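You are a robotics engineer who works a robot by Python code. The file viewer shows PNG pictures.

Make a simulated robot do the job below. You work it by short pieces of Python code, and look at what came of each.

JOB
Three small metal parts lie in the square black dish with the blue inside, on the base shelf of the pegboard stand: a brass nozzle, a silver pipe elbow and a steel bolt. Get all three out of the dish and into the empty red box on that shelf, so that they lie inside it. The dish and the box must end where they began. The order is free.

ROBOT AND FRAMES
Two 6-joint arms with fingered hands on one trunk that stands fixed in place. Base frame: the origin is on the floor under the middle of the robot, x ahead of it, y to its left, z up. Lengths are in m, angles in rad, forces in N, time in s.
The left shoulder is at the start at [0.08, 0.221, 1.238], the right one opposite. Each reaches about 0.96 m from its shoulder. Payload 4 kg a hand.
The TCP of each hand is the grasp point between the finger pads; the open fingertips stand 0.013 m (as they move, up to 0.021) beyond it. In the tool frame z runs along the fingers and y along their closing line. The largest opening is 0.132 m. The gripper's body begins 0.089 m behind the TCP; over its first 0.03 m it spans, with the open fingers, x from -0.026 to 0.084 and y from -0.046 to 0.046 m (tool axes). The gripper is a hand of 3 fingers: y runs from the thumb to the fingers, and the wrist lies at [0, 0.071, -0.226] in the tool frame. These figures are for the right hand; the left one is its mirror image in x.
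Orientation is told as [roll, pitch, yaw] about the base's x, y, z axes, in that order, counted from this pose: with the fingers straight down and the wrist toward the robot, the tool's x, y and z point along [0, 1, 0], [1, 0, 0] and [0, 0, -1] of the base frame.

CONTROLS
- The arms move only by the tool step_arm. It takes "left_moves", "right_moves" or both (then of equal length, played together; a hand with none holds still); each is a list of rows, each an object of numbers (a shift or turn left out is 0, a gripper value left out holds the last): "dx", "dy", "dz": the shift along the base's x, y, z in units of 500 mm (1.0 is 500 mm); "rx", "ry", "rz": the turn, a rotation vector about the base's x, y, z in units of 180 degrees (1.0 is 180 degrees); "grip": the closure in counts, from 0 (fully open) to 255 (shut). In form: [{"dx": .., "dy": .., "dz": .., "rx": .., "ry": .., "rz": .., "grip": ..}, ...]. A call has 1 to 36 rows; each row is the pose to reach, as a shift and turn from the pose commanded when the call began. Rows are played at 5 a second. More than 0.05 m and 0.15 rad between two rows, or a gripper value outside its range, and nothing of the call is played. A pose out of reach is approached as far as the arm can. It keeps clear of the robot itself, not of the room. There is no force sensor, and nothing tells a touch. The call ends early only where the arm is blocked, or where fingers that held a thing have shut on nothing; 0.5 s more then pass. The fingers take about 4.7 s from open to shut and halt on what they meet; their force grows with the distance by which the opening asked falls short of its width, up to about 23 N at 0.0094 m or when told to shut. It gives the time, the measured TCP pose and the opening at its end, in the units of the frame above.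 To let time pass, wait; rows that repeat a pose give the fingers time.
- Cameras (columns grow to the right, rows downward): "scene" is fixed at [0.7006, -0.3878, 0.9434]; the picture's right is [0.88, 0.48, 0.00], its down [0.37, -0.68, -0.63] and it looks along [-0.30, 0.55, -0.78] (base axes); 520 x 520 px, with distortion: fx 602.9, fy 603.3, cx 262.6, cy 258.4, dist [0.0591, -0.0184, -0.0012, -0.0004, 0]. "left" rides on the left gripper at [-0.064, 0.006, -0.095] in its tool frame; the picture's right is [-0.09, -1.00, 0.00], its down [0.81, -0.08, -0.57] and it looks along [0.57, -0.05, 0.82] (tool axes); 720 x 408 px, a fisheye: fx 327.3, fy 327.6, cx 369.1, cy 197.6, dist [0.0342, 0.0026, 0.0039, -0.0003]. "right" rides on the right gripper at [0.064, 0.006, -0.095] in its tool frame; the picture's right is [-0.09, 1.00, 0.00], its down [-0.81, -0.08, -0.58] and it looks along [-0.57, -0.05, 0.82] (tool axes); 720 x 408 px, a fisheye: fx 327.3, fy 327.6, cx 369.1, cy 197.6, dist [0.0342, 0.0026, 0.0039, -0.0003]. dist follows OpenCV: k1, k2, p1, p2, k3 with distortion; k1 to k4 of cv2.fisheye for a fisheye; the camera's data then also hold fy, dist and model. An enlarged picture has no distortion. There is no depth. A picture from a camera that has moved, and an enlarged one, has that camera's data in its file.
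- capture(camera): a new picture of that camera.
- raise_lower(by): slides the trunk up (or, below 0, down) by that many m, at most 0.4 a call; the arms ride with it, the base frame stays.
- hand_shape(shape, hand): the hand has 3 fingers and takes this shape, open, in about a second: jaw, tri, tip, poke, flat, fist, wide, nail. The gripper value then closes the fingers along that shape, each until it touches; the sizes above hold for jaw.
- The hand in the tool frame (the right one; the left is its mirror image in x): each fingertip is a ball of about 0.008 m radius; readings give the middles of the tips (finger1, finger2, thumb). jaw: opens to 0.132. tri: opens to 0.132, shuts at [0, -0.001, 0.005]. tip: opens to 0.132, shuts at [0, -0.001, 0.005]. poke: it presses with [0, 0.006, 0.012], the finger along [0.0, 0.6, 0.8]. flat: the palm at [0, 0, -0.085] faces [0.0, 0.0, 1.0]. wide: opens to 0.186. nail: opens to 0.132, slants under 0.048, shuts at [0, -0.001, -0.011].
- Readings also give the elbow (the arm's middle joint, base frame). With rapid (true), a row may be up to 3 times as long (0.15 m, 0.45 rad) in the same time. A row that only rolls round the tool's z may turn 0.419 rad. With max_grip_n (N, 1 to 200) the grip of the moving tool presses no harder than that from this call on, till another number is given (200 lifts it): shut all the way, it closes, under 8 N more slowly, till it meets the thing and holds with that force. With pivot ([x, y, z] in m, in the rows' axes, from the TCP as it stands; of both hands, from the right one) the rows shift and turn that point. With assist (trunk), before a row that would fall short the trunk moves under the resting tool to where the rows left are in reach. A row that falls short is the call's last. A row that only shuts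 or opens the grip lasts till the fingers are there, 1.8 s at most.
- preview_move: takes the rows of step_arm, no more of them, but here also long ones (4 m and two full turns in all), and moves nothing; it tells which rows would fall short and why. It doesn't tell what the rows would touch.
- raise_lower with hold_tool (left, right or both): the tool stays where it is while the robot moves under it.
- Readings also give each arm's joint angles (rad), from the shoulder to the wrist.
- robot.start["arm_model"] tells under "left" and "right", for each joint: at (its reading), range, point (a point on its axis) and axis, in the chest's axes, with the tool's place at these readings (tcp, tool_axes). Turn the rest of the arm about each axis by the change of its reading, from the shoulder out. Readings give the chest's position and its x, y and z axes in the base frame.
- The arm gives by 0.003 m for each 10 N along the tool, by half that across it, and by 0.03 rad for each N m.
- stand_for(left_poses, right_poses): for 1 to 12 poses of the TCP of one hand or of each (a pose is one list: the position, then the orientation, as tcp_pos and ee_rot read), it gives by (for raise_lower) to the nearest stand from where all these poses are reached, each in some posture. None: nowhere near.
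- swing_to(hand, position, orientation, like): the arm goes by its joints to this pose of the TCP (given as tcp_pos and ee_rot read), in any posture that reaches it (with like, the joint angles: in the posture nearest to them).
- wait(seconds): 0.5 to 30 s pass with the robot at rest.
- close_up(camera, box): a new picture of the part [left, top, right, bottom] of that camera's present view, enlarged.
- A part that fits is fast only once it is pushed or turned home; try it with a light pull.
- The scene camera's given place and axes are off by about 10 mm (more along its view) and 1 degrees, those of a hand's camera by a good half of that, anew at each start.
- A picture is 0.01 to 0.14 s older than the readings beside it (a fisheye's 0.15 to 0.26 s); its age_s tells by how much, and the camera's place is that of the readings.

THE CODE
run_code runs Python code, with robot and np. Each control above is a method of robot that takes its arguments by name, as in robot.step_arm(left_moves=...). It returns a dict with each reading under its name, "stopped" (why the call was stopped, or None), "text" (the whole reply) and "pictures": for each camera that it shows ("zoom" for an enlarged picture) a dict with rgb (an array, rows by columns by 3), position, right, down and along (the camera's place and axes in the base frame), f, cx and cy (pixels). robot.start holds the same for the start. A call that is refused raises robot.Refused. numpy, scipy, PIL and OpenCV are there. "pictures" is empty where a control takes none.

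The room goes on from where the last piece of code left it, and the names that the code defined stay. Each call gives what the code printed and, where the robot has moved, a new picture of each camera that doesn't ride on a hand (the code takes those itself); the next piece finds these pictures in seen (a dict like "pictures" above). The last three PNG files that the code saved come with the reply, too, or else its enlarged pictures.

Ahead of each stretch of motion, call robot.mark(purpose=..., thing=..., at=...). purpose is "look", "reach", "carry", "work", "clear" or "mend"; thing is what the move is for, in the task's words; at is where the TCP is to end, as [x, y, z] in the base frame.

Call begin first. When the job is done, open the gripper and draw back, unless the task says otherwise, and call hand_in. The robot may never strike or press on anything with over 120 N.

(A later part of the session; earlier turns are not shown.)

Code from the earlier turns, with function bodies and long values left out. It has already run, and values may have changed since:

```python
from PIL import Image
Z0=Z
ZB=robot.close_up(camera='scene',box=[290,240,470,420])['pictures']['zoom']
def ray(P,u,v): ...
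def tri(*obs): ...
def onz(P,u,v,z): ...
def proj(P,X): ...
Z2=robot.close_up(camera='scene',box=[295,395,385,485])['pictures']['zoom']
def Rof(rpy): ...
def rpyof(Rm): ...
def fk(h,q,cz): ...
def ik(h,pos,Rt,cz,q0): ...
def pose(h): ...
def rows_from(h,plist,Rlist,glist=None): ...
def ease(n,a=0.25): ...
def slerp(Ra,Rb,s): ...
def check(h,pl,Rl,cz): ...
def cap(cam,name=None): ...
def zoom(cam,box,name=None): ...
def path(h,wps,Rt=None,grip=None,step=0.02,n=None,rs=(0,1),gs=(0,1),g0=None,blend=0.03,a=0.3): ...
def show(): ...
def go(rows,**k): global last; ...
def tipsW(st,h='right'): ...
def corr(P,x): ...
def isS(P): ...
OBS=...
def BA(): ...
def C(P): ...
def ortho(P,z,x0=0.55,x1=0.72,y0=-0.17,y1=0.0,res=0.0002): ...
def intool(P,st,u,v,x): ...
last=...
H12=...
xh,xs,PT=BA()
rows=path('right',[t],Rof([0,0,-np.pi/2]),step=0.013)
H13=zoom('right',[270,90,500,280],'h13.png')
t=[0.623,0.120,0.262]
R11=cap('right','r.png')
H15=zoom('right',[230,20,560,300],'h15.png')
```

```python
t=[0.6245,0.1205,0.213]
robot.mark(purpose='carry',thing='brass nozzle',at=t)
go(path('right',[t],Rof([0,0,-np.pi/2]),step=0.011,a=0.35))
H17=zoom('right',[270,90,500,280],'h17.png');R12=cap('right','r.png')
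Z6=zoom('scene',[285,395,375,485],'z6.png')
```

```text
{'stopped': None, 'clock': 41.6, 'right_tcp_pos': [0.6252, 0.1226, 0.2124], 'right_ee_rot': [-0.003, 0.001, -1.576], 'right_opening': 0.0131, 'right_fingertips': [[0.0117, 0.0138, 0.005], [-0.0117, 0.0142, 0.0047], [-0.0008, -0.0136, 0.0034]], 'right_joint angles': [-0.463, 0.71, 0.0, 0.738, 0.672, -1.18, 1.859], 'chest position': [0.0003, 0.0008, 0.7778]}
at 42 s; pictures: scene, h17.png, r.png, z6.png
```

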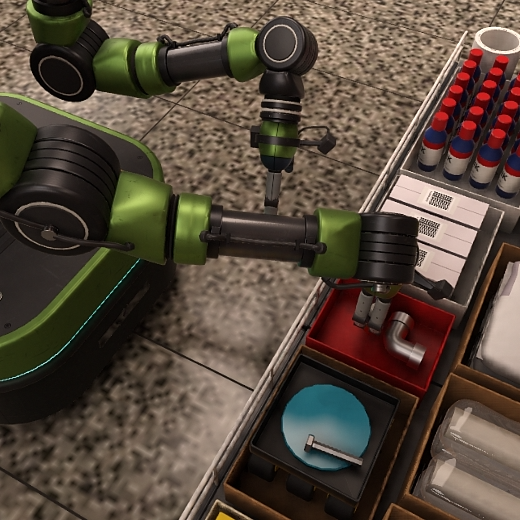

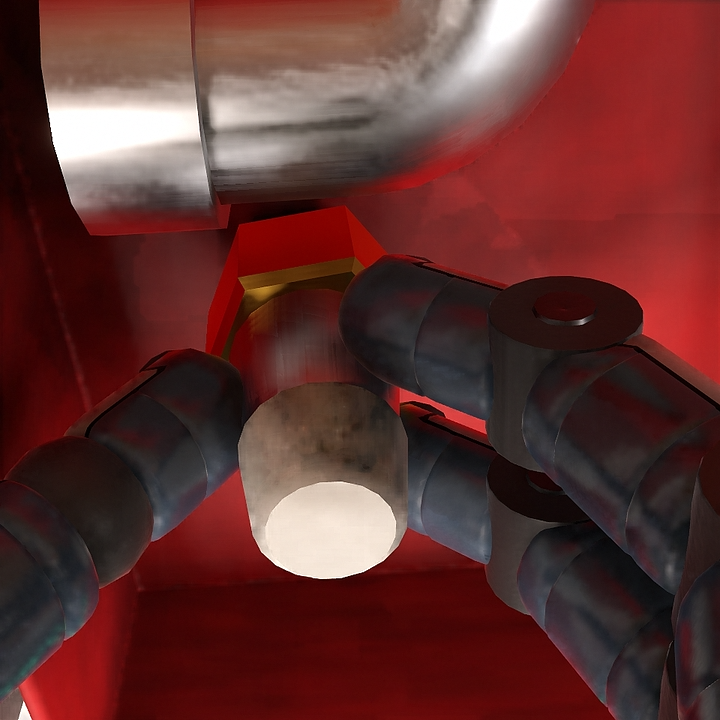

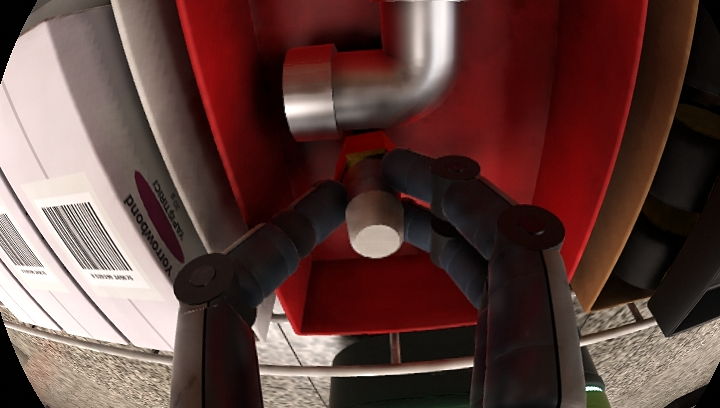

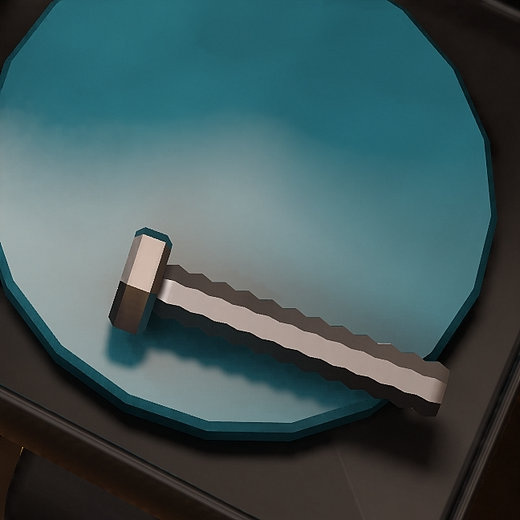

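```python
for z in [0.172,0.175,0.178]: print(z,onz(C(H17),143,589,z),onz(C(H17),45,265,z))
print(onz(C(R12),298,335,0.224),onz(C(R12),303,330,0.224))
print('bolt',onz(C(Z6),165,290,0.2655),onz(C(Z6),442,393,0.262))
p=np.array(last['right_tcp_pos']);Rv=Rof([0,0,-np.pi/2])
low=np.array([0.625,0.122,0.2105])
robot.mark(purpose='carry',thing='brass nozzle',at=low.tolist())
go(rows_from('right',[low],[Rv]))
robot.mark(purpose='clear',thing='brass nozzle',at=[0.625,0.1215,0.262])
go([{'grip':205}]+path('right',[[0.625,0.1215,0.262]],Rv,step=0.015))
R13=cap('right','r13.png');H18=zoom('right',[230,20,560,300],'h18.png')
```

```text
0.172 [0.5547 0.1614 0.172 ] [0.6291 0.1628 0.172 ]
0.175 [0.5577 0.1604 0.175 ] [0.6305 0.1617 0.175 ]
0.178 [0.5608 0.1594 0.178 ] [0.6319 0.1606 0.178 ]
[0.554  0.1636 0.224 ] [0.5587 0.1597 0.224 ]
bolt [ 0.6329 -0.1201  0.2655] [ 0.6903 -0.112   0.262 ]
{'stopped': None, 'clock': 42.2, 'right_tcp_pos': [0.6243, 0.122, 0.2106], 'right_ee_rot': [-0.004, -0.001, -1.565], 'right_opening': 0.0111, 'right_fingertips': [[0.0117, 0.0138, 0.005], [-0.0117, 0.0142, 0.0047], [-0.0004, -0.0142, 0.0037]], 'right_joint angles': [-0.463, 0.714, 0.0, 0.728, 0.675, -1.182, 1.848], 'chest position': [0.0004, 0.0008, 0.7778]}
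{'stopped': None, 'clock': 44.7, 'right_tcp_pos': [0.626, 0.1225, 0.2614], 'right_ee_rot': [0.007, -0.003, -1.565], 'right_opening': 0.0254, 'right_fingertips': [[0.0121, 0.0213, 0.0053], [-0.0121, 0.0214, 0.0055], [-0.0001, -0.0225, 0.0043]], 'right_joint angles': [-0.466, 0.679, 0.0, 0.941, 0.632, -1.316, 1.96], 'chest position': [0.0003, 0.0008, 0.7778]}
at 45 s; pictures: scene, r13.png, h18.png
```

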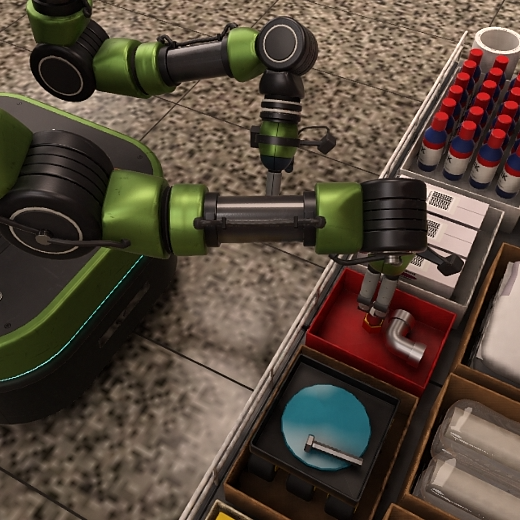

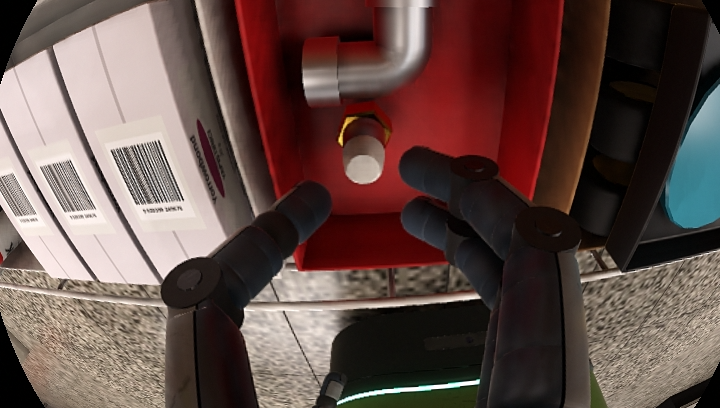

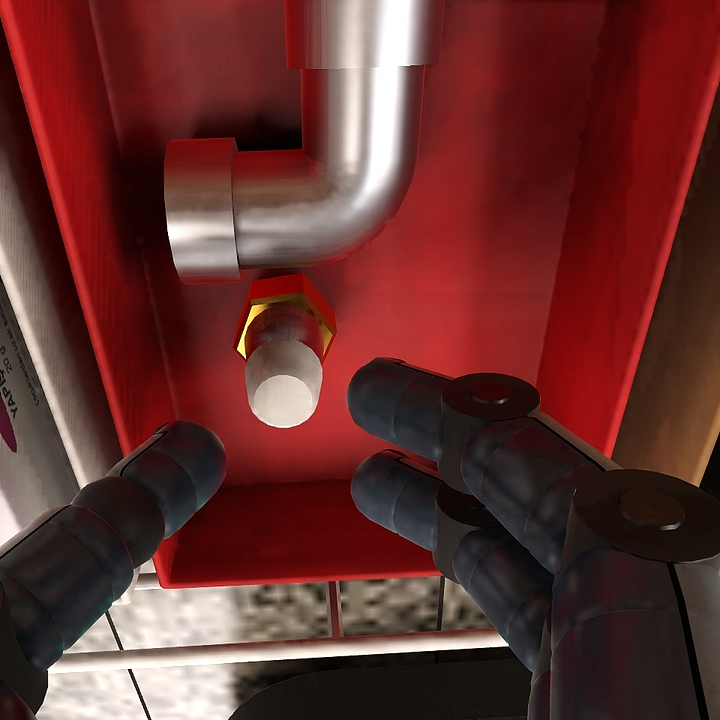

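```python
ZB2=zoom('scene',[290,240,470,420])
Image.fromarray(np.hstack([ZB['rgb'],ZB2['rgb'],(ZB['rgb']//2+ZB2['rgb']//2)])).save('cmp.png')
Rb=Rof([0,0,np.radians(-82)])
t=[0.656,-0.1155,0.305]
robot.mark(purpose='reach',thing='steel bolt',at=t)
go(path('right',[[0.63,0.08,0.315],[0.652,-0.085,0.32],t],Rb,step=0.028,blend=0.04,grip=195,g0=205))
R14=cap('right','r.png');st14=last
H19=zoom('right',[270,40,500,250],'h19.png')
```

```text
{'stopped': None, 'clock': 47.9, 'right_tcp_pos': [0.6554, -0.117, 0.3057], 'right_ee_rot': [-0.005, 0.006, -1.439], 'right_opening': 0.0292, 'right_fingertips': [[0.0124, 0.0235, 0.0055], [-0.0115, 0.023, 0.0045], [-0.0001, -0.0241, 0.0039]], 'right_joint angles': [-0.056, 0.604, 0.0, 1.199, 0.724, -1.796, 1.669], 'chest position': [0.0003, 0.0003, 0.7778]}
at 48 s; pictures: scene, cmp.png, r.png, h19.png
```

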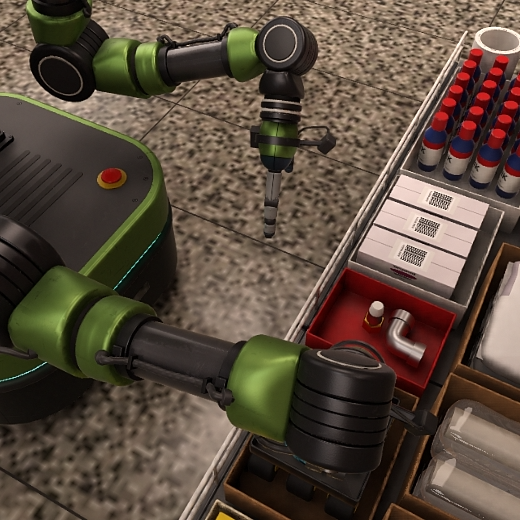

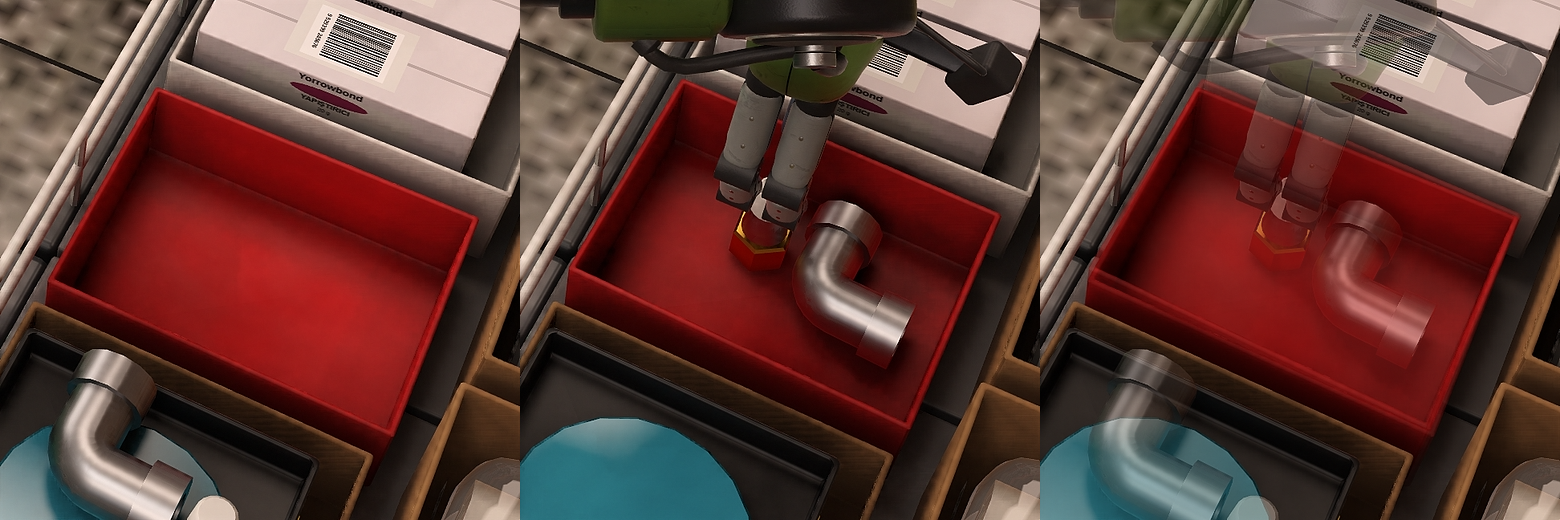

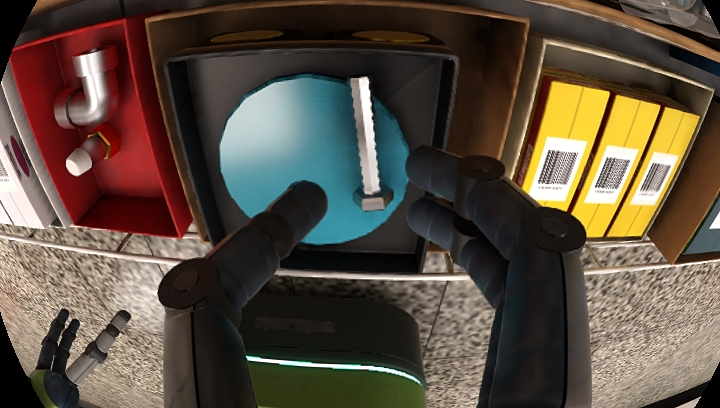

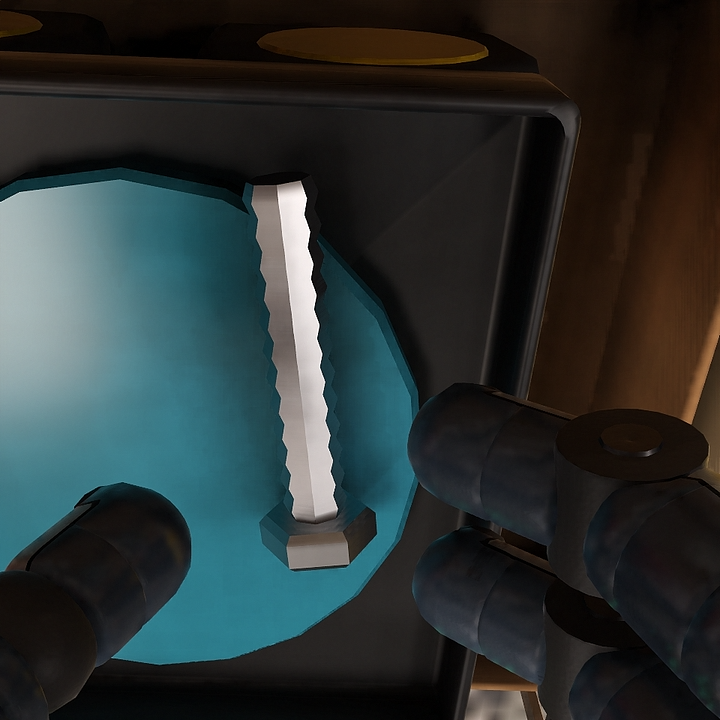

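```python
for a,b in [((158,88),(162,81)),((49,281),(52,271)),((477,217),(479,214)),((390,436),(388,429))]: print('box shift',onz(C(ZB2),*b,0.224)-onz(C(ZB),*a,0.224))
new={'h1':(346,542),'h2':(349,564),'h3':(286,567),'h4':(287,545),'bend1':(276,185),'bend2':(301,181)}
for n,uv in new.items(): print(n,uv,proj(C(H19),PT[n]),PT[n],onz(C(H19),*uv,PT[n][2]));OBS[n].append((H19,*uv))
for n,uv in {'bend1':(500,215),'bend2':(524,206),'h2':(586,579),'h3':(519,586),'h4':(518,562),'h1':(580,554)}.items(): OBS[n].append((H13,*uv))
xh,xs,PT=BA();print(xh,xs)
for n in ['ntop','bend1','bend2','h1','h2','h3','h4']: print(n,PT[n],tri(*[(C(P),u,v) for P,u,v in OBS[n]])[1])
print('axis',onz(C(H19),280,192,0.257),onz(C(H19),311,503,0.261))
print('edges',onz(C(H19),243,196,0.257),onz(C(H19),318,189,0.257),onz(C(H19),259,524,0.261),onz(C(H19),376,514,0.261))
for z in [0.249,0.252,0.255]: print(z,onz(C(H19),162,664,z),onz(C(H19),118,179,z),onz(C(H19),412,402,z),onz(C(Z6),206,421,z),onz(C(Z6),292,422,z))
ZB3=zoom('scene',[335,280,435,380],'zb3.png')
```

```text
box shift [0.0001 0.0053 0.    ]
box shift [-0.0011  0.0057  0.    ]
box shift [0.0004 0.0022 0.    ]
box shift [-0.0019  0.0029  0.    ]
h1 (346, 542) [341.1575 543.1441] [ 0.6304 -0.1239  0.2689] [ 0.6307 -0.1248  0.2689]
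h2 (349, 564) [343.435 568.951] [ 0.6255 -0.1246  0.2702] [ 0.6267 -0.1256  0.2702]
h3 (286, 567) [283.4391 573.623 ] [ 0.6239 -0.1136  0.2701] [ 0.6255 -0.114   0.2701]
h4 (287, 545) [279.8459 549.4517] [ 0.6289 -0.1128  0.2693] [ 0.6299 -0.1141  0.2693]
bend1 (276, 185) [271.3618 196.2307] [ 0.69   -0.1103  0.264 ] [ 0.6917 -0.111   0.264 ]
bend2 (301, 181) [297.6315 192.1645] [ 0.6904 -0.1142  0.2627] [ 0.692  -0.1147  0.2627]
[ 0.0011 -0.0031 -0.0066  0.0084 -0.0024  0.0011] [ 0.0007 -0.0082 -0.0086 -0.0134  0.0125  0.0036]
ntop [ 0.6756 -0.0816  0.3096] [0.0003, 0.0003, 0.0011, 0.0009, 0.0019, 0.0005]
bend1 [ 0.6903 -0.11    0.2635] [0.0007, 0.0003, 0.0014, 0.0011]
bend2 [ 0.6907 -0.1138  0.2619] [0.0009, 0.0005, 0.0014, 0.0012]
h1 [ 0.6306 -0.1239  0.2694] [0.0006, 0.0017, 0.0008, 0.0003, 0.0016, 0.0008, 0.0011]
h2 [ 0.6258 -0.1246  0.2705] [0.0004, 0.0022, 0.0008, 0.0002, 0.002, 0.0012, 0.001]
h3 [ 0.6242 -0.1135  0.2699] [0.0007, 0.0022, 0.0005, 0.0005, 0.0025, 0.001, 0.0007]
h4 [ 0.6292 -0.1129  0.2695] [0.0004, 0.0017, 0.0006, 0.0002, 0.0021, 0.0012, 0.0004]
axis [ 0.689  -0.1112  0.257 ] [ 0.6338 -0.1181  0.261 ]
edges [ 0.6882 -0.1054  0.257 ] [ 0.6896 -0.1171  0.257 ] [ 0.6287 -0.1084  0.261 ] [ 0.6318 -0.1304  0.261 ]
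0.249 [ 0.5802 -0.0856  0.249 ] [ 0.688  -0.0844  0.249 ] [ 0.6495 -0.1365  0.249 ] [ 0.6503 -0.1345  0.249 ] [ 0.6658 -0.1265  0.249 ]
0.252 [ 0.5831 -0.0862  0.252 ] [ 0.6887 -0.085   0.252 ] [ 0.651  -0.1361  0.252 ] [ 0.6505 -0.1355  0.252 ] [ 0.6659 -0.1276  0.252 ]
0.255 [ 0.5859 -0.0867  0.255 ] [ 0.6895 -0.0856  0.255 ] [ 0.6525 -0.1357  0.255 ] [ 0.6507 -0.1366  0.255 ] [ 0.6661 -0.1287  0.255 ]
at 48 s; pictures: zb3.png
```

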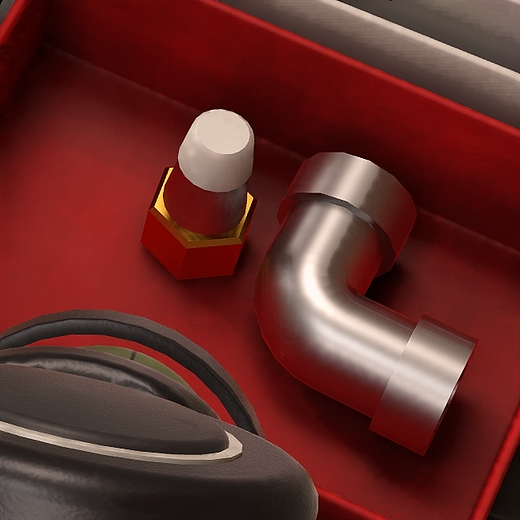

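```python
t=[0.657,-0.1153,0.2658]
robot.mark(purpose='reach',thing='steel bolt',at=t)
go(path('right',[[t[0],t[1],0.29],t],Rb,step=0.009,blend=0.008,grip=206,g0=195,gs=(0,0.5),a=0.35))
H20=zoom('right',[270,70,500,280],'h20.png');st20=last
print([proj(C(H20),t_) for t_ in tipsW(last)])
```

```text
{'stopped': None, 'clock': 49.7, 'right_tcp_pos': [0.657, -0.1151, 0.2662], 'right_ee_rot': [-0.001, -0.003, -1.431], 'right_opening': 0.0267, 'right_fingertips': [[0.0118, 0.0199, 0.0049], [-0.0114, 0.0199, 0.0052], [-0.0001, -0.0219, 0.0043]], 'right_joint angles': [-0.061, 0.6, 0.0, 1.089, 0.702, -1.712, 1.587], 'chest position': [0.0004, 0.0003, 0.7778]}
[array([439.8839, 336.0437]), array([442.3895, 481.4626]), array([129.146 , 442.5324])]
at 50 s; pictures: scene, h20.png
```

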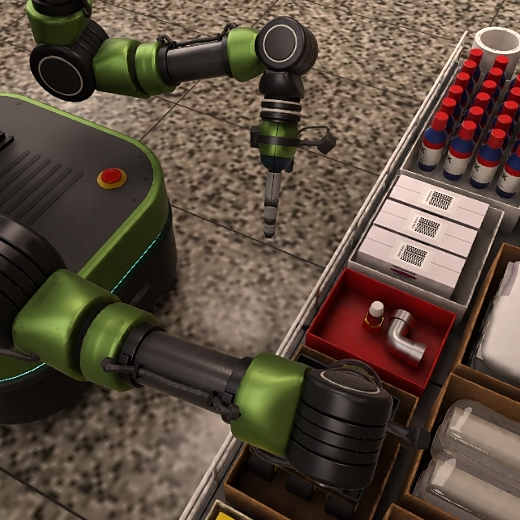

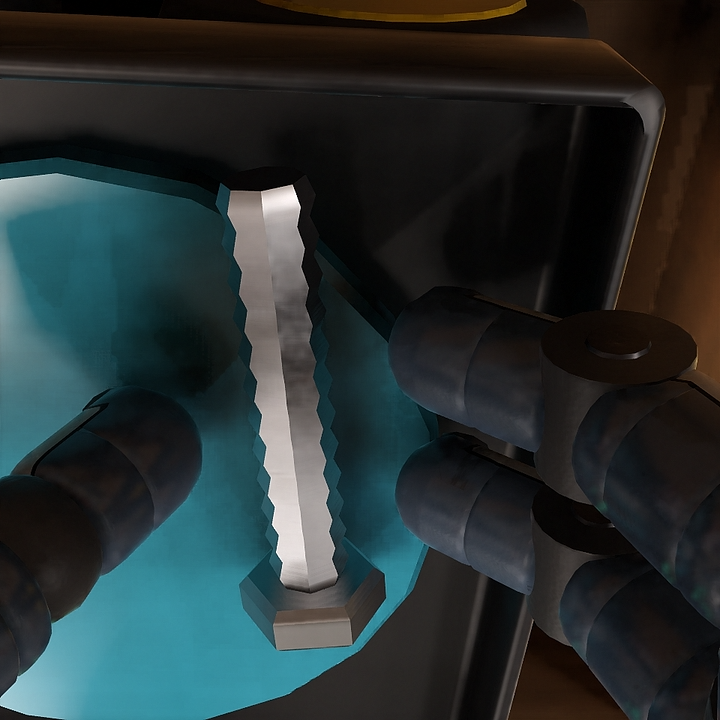

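```python
new20={'h2':(353,644),'h3':(277,648),'bend1':(260,191),'bend2':(292,185)}
new19={'h2':(349,564),'h3':(286,567),'bend1':(276,185),'bend2':(301,181)}
for n in new20: print(n,proj(C(H20),PT[n]),new20[n],PT[n],tri((C(H20),*new20[n]),(C(H19),*new19[n])))
for dz in [-0.003,0,0.003]:
    print(dz,np.linalg.norm(onz(C(H20),353,644,0.2705+dz)-onz(C(H20),292,185,0.262+dz)),np.linalg.norm(onz(C(H19),349,564,0.2705+dz)-onz(C(H19),301,181,0.262+dz)),np.linalg.norm(onz(C(Z2),137/2,568/2,0.2705+dz)-onz(C(Z2),766/2,809/2,0.262+dz)))
```

```text
h2 [349.3985 642.8873] (353, 644) [ 0.6258 -0.1246  0.2705] (array([ 0.6299, -0.1249,  0.2744]), [0.0002, 0.0002])
h3 [272.0757 645.6075] (277, 648) [ 0.6242 -0.1135  0.2699] (array([ 0.6293, -0.114 ,  0.275 ]), [0.0002, 0.0002])
bend1 [255.4908 187.6708] (260, 191) [ 0.6903 -0.11    0.2635] (array([ 0.6954, -0.1111,  0.2782]), [0.0001, 0.0001])
bend2 [289.787  180.9694] (292, 185) [ 0.6907 -0.1138  0.2619] (array([ 0.6958, -0.1143,  0.2773]), [0.0002, 0.0002])
-0.003 0.0682967788405867 0.06797014050301795 0.06658483310784825
0 0.06619327760430056 0.06645344234876017 0.06637326268912813
0.003 0.06387879147260069 0.06495375277841921 0.065981588340991
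at 50 s; pictures: none, as the robot has not moved
```

```python
robot.mark(purpose='reach',thing='steel bolt',at=[0.657,-0.1151,0.265])
go([{'dz':-0.0012/0.5,'grip':212},{'dz':-0.0012/0.5,'grip':255},{'dz':-0.0012/0.5,'grip':255}],max_grip_n=10)
H21=zoom('right',[270,70,500,280],'h21.png');zgb=last['right_tcp_pos'][2]
if last['stopped'] is None and 0.005<last['right_opening']<0.02:
    t=[0.657,-0.1151,0.298]
    robot.mark(purpose='carry',thing='steel bolt',at=t)
    go(path('right',[t],Rb,step=0.008))
    H22=zoom('right',[270,70,500,280],'h22.png')
print('nozzle',onz(C(ZB3),222,130,0.233),onz(C(H18),284,401,0.233))
```

```text
{'stopped': None, 'clock': 51.4, 'right_tcp_pos': [0.6567, -0.1168, 0.2646], 'right_ee_rot': [-0.001, -0.003, -1.431], 'right_opening': 0.011, 'right_fingertips': [[0.0125, 0.0118, 0.0054], [-0.012, 0.0137, 0.0042], [0.0, -0.0143, 0.0034]], 'right_joint angles': [-0.059, 0.6, 0.0, 1.087, 0.703, -1.712, 1.585], 'chest position': [0.0002, 0.0003, 0.7778]}
{'stopped': None, 'clock': 53.2, 'right_tcp_pos': [0.6572, -0.1143, 0.2986], 'right_ee_rot': [0.006, 0.001, -1.432], 'right_opening': 0.0109, 'right_fingertips': [[0.0125, 0.0118, 0.0054], [-0.012, 0.0137, 0.0042], [0.0, -0.0143, 0.0034]], 'right_joint angles': [-0.061, 0.6, 0.0, 1.185, 0.716, -1.778, 1.646], 'chest position': [0.0004, 0.0003, 0.7778]}
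nozzle [0.6249 0.1226 0.233 ] [0.6243 0.1254 0.233 ]
at 53 s; pictures: scene, h21.png, h22.png
```

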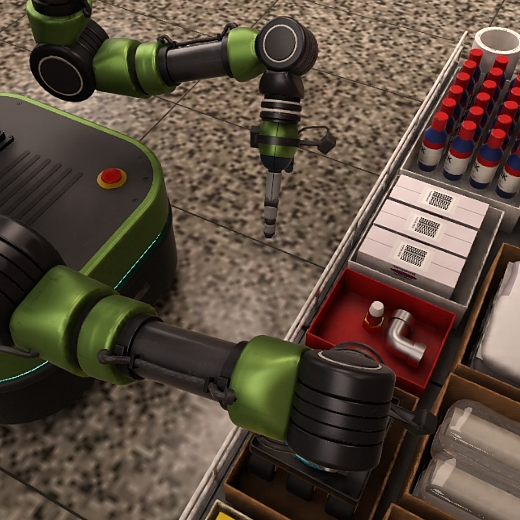

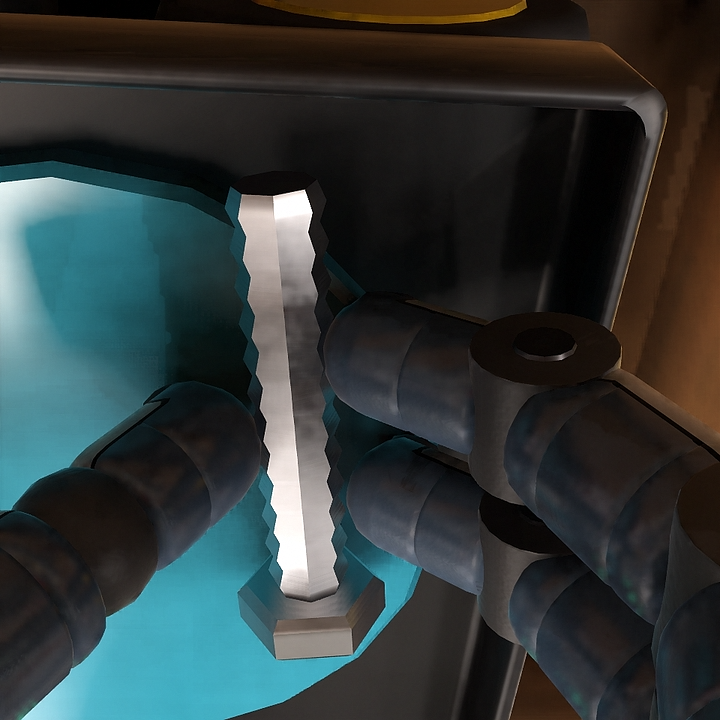

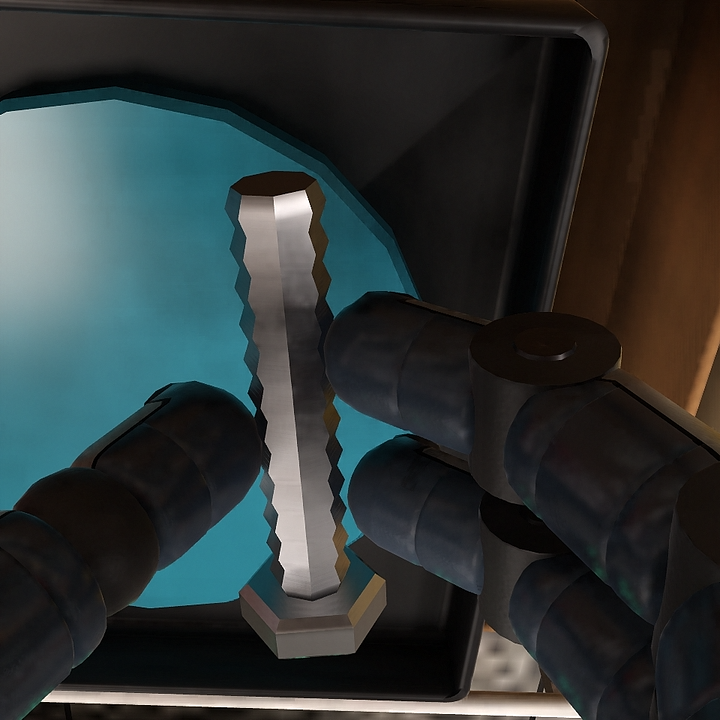

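```python
Rp=Rof([0,0,np.radians(-88)])
t=[0.5985,0.094,0.250]
robot.mark(purpose='carry',thing='steel bolt',at=t)
go(path('right',[[0.603,0.055,0.305],t],Rp,step=0.024,blend=0.05))
R15=cap('right','r.png');H23=zoom('right',[230,20,560,300],'h23.png')
print([proj(C(H23),X) for X in [[0.556,0.169,0.224],[0.6245,0.124,0.233]]])
print(ik('right',np.array([0.5985,0.094,0.189]),Rp,0.7778,last['right_joint angles']))
```

```text
{'stopped': None, 'clock': 56.7, 'right_tcp_pos': [0.5993, 0.0961, 0.2515], 'right_ee_rot': [-0.004, -0.002, -1.534], 'right_opening': 0.0108, 'right_fingertips': [[0.0125, 0.0118, 0.0054], [-0.012, 0.0137, 0.0042], [0.0, -0.0143, 0.0034]], 'right_joint angles': [-0.44, 0.564, 0.0, 1.108, 0.644, -1.398, 1.951], 'chest position': [0.0002, 0.0007, 0.7778]}
[array([ 43.8866, 535.1698]), array([143.2968, 312.5068])]
(array([-0.4393,  0.5814,  0.    ,  0.8895,  0.6762, -1.2378,  1.8242]), 2.8373978326983284e-14)
at 57 s; pictures: scene, r.png, h23.png
```

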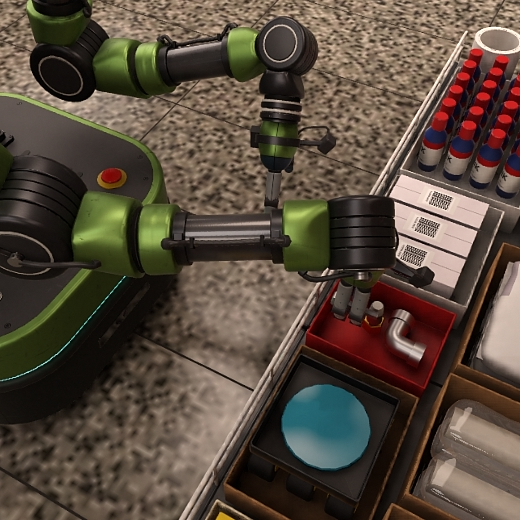

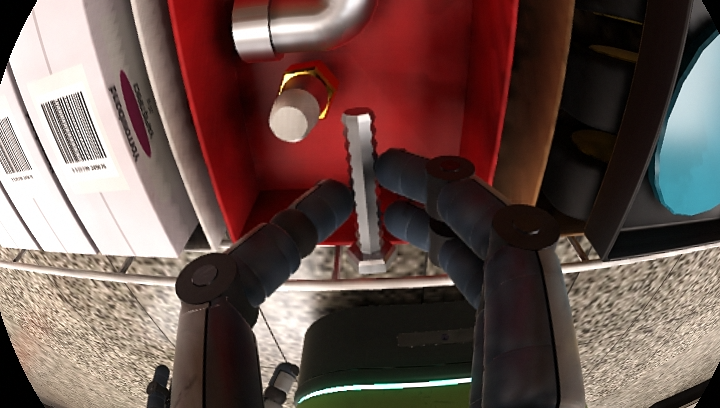

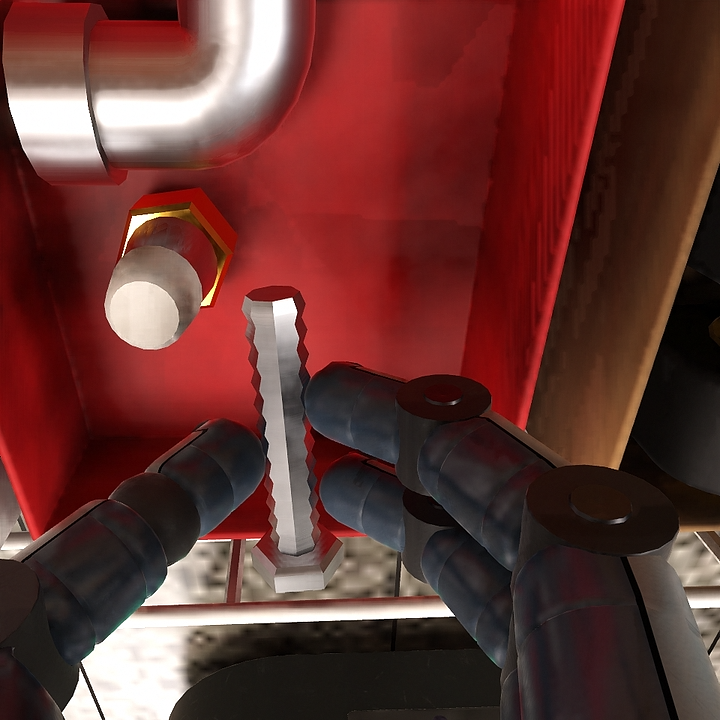

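```python
print('rim -y',onz(C(H23),523,420,0.224),onz(C(H23),600,80,0.224),'near',onz(C(H23),230,533,0.224),'head',onz(C(H23),300,590,0.2515+0.0055))
t=[0.598,0.0948,0.1893]
robot.mark(purpose='carry',thing='steel bolt',at=t)
go(path('right',[[t[0],t[1],0.24],t],Rp,step=0.011,blend=0.005,a=0.35))
R16=cap('right','r.png');H24=zoom('right',[270,70,500,280],'h24.png');ZB4=zoom('scene',[290,240,470,420],'zb4.png')
```

```text
rim -y [0.5875 0.0369 0.224 ] [0.66   0.0349 0.224 ] near [0.5537 0.1151 0.224 ] head [0.5652 0.0946 0.257 ]
{'stopped': None, 'clock': 58.8, 'right_tcp_pos': [0.5968, 0.0943, 0.1872], 'right_ee_rot': [0.001, 0.002, -1.536], 'right_opening': 0.0112, 'right_fingertips': [[0.0125, 0.0118, 0.0054], [-0.012, 0.0137, 0.0042], [0.0, -0.0143, 0.0034]], 'right_joint angles': [-0.44, 0.572, 0.0, 0.908, 0.675, -1.241, 1.827], 'chest position': [0.0, 0.0007, 0.7779]}
at 59 s; pictures: scene, r.png, h24.png, zb4.png
```

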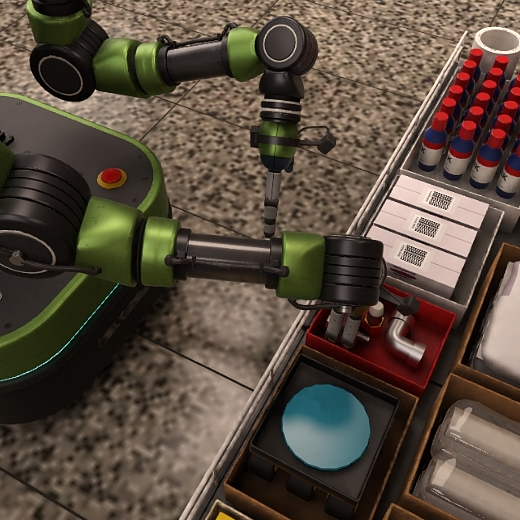

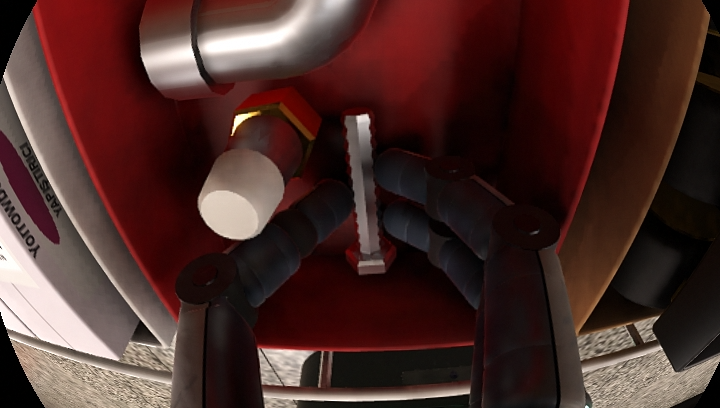

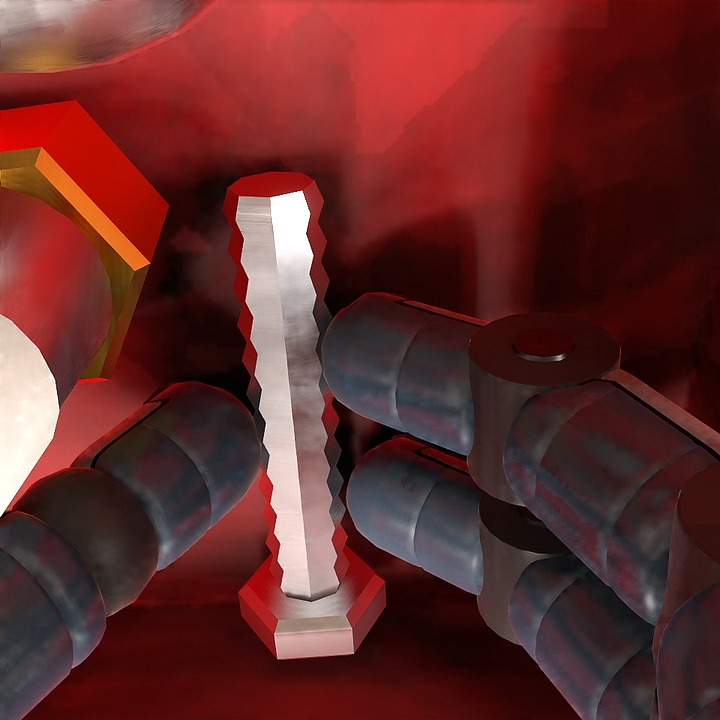

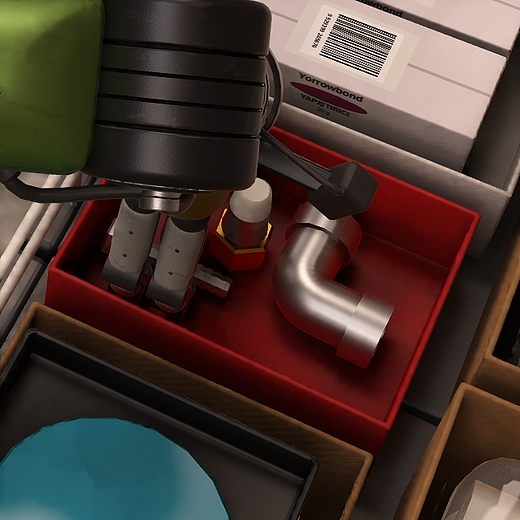

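```python
t=[0.47,-0.06,0.36];Re=Rof([0,0,np.radians(-112)])
print(ik('right',np.array(t),Re,0.7778,last['right_joint angles']))
robot.mark(purpose='clear',thing='steel bolt',at=t)
rows=[{'grip':212}]+path('right',[[0.5965,0.0943,0.325],t],Re,step=0.026,blend=0.06,rs=(0.35,1),grip=0,g0=212,gs=(0.3,0.8))
rows[-1]['grip']=0.0
print(len(rows),robot.preview_move(right_moves=rows)['text'])
go(rows)
ZBf=zoom('scene',[290,240,470,420],'zbf.png');Z0f=zoom('scene',[240,340,420,520])
Image.fromarray(np.vstack([np.hstack([ZB['rgb'],ZBf['rgb'],(ZB['rgb']//2+ZBf['rgb']//2)]),np.hstack([Z0['rgb'],Z0f['rgb'],(Z0['rgb']//2+Z0f['rgb']//2)])])).save('cmp.png')
```

```text
(array([-0.2572,  0.1099,  0.    ,  2.1065,  0.5488, -1.7266,  2.4381]), 1.166558411582224e-10)
19 every row is in reach
right fingertips at the last pose, as now bent (base frame): [[0.477, -0.077, 0.355], [0.454, -0.07, 0.355], [0.476, -0.048, 0.356]]
{'stopped': None, 'clock': 63.6, 'right_tcp_pos': [0.4712, -0.0606, 0.361], 'right_ee_rot': [0.002, 0.0, -1.953], 'right_opening': 0.1307, 'right_fingertips': [[0.0119, 0.0741, 0.0049], [-0.012, 0.0737, 0.0052], [-0.0004, -0.0753, 0.004]], 'right_joint angles': [-0.253, 0.113, 0.0, 2.108, 0.55, -1.728, 2.431], 'chest position': [0.0006, -0.0002, 0.7777]}
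at 64 s; pictures: scene, zbf.png, cmp.png
```

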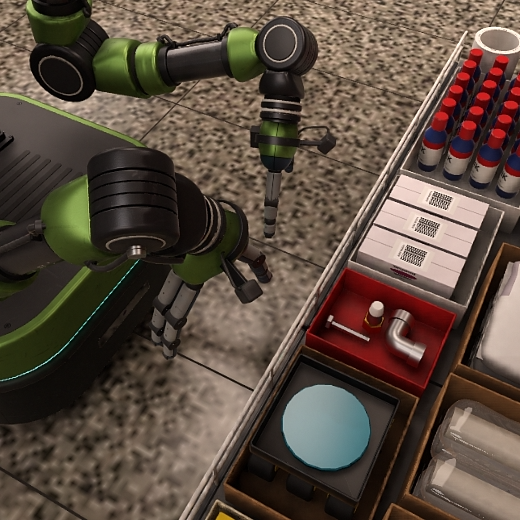

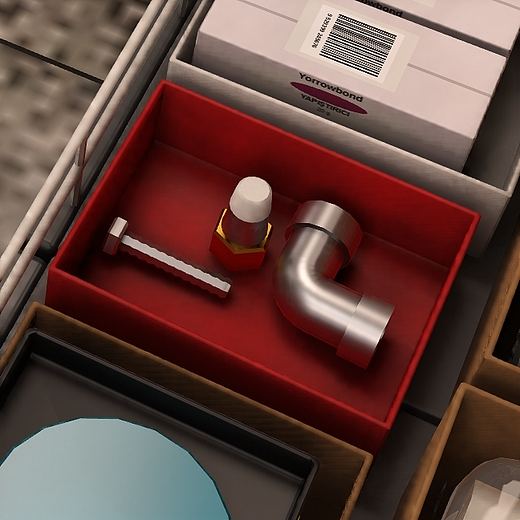

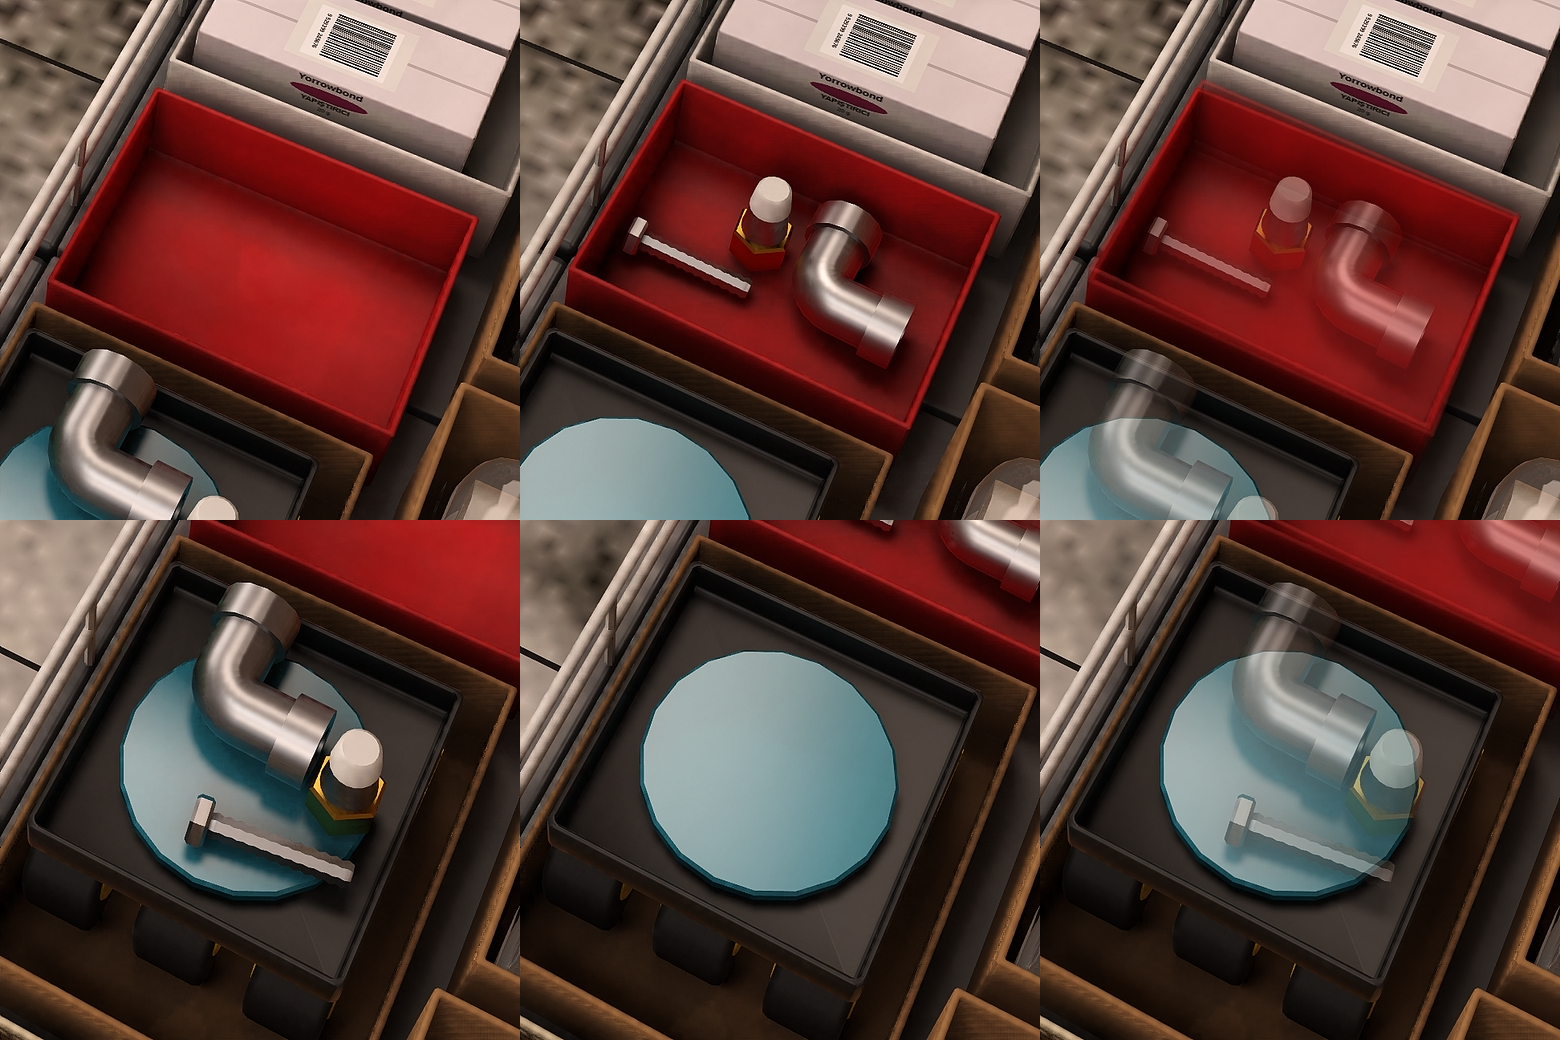

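Request:
hand_in()

```text
Handed in.
```

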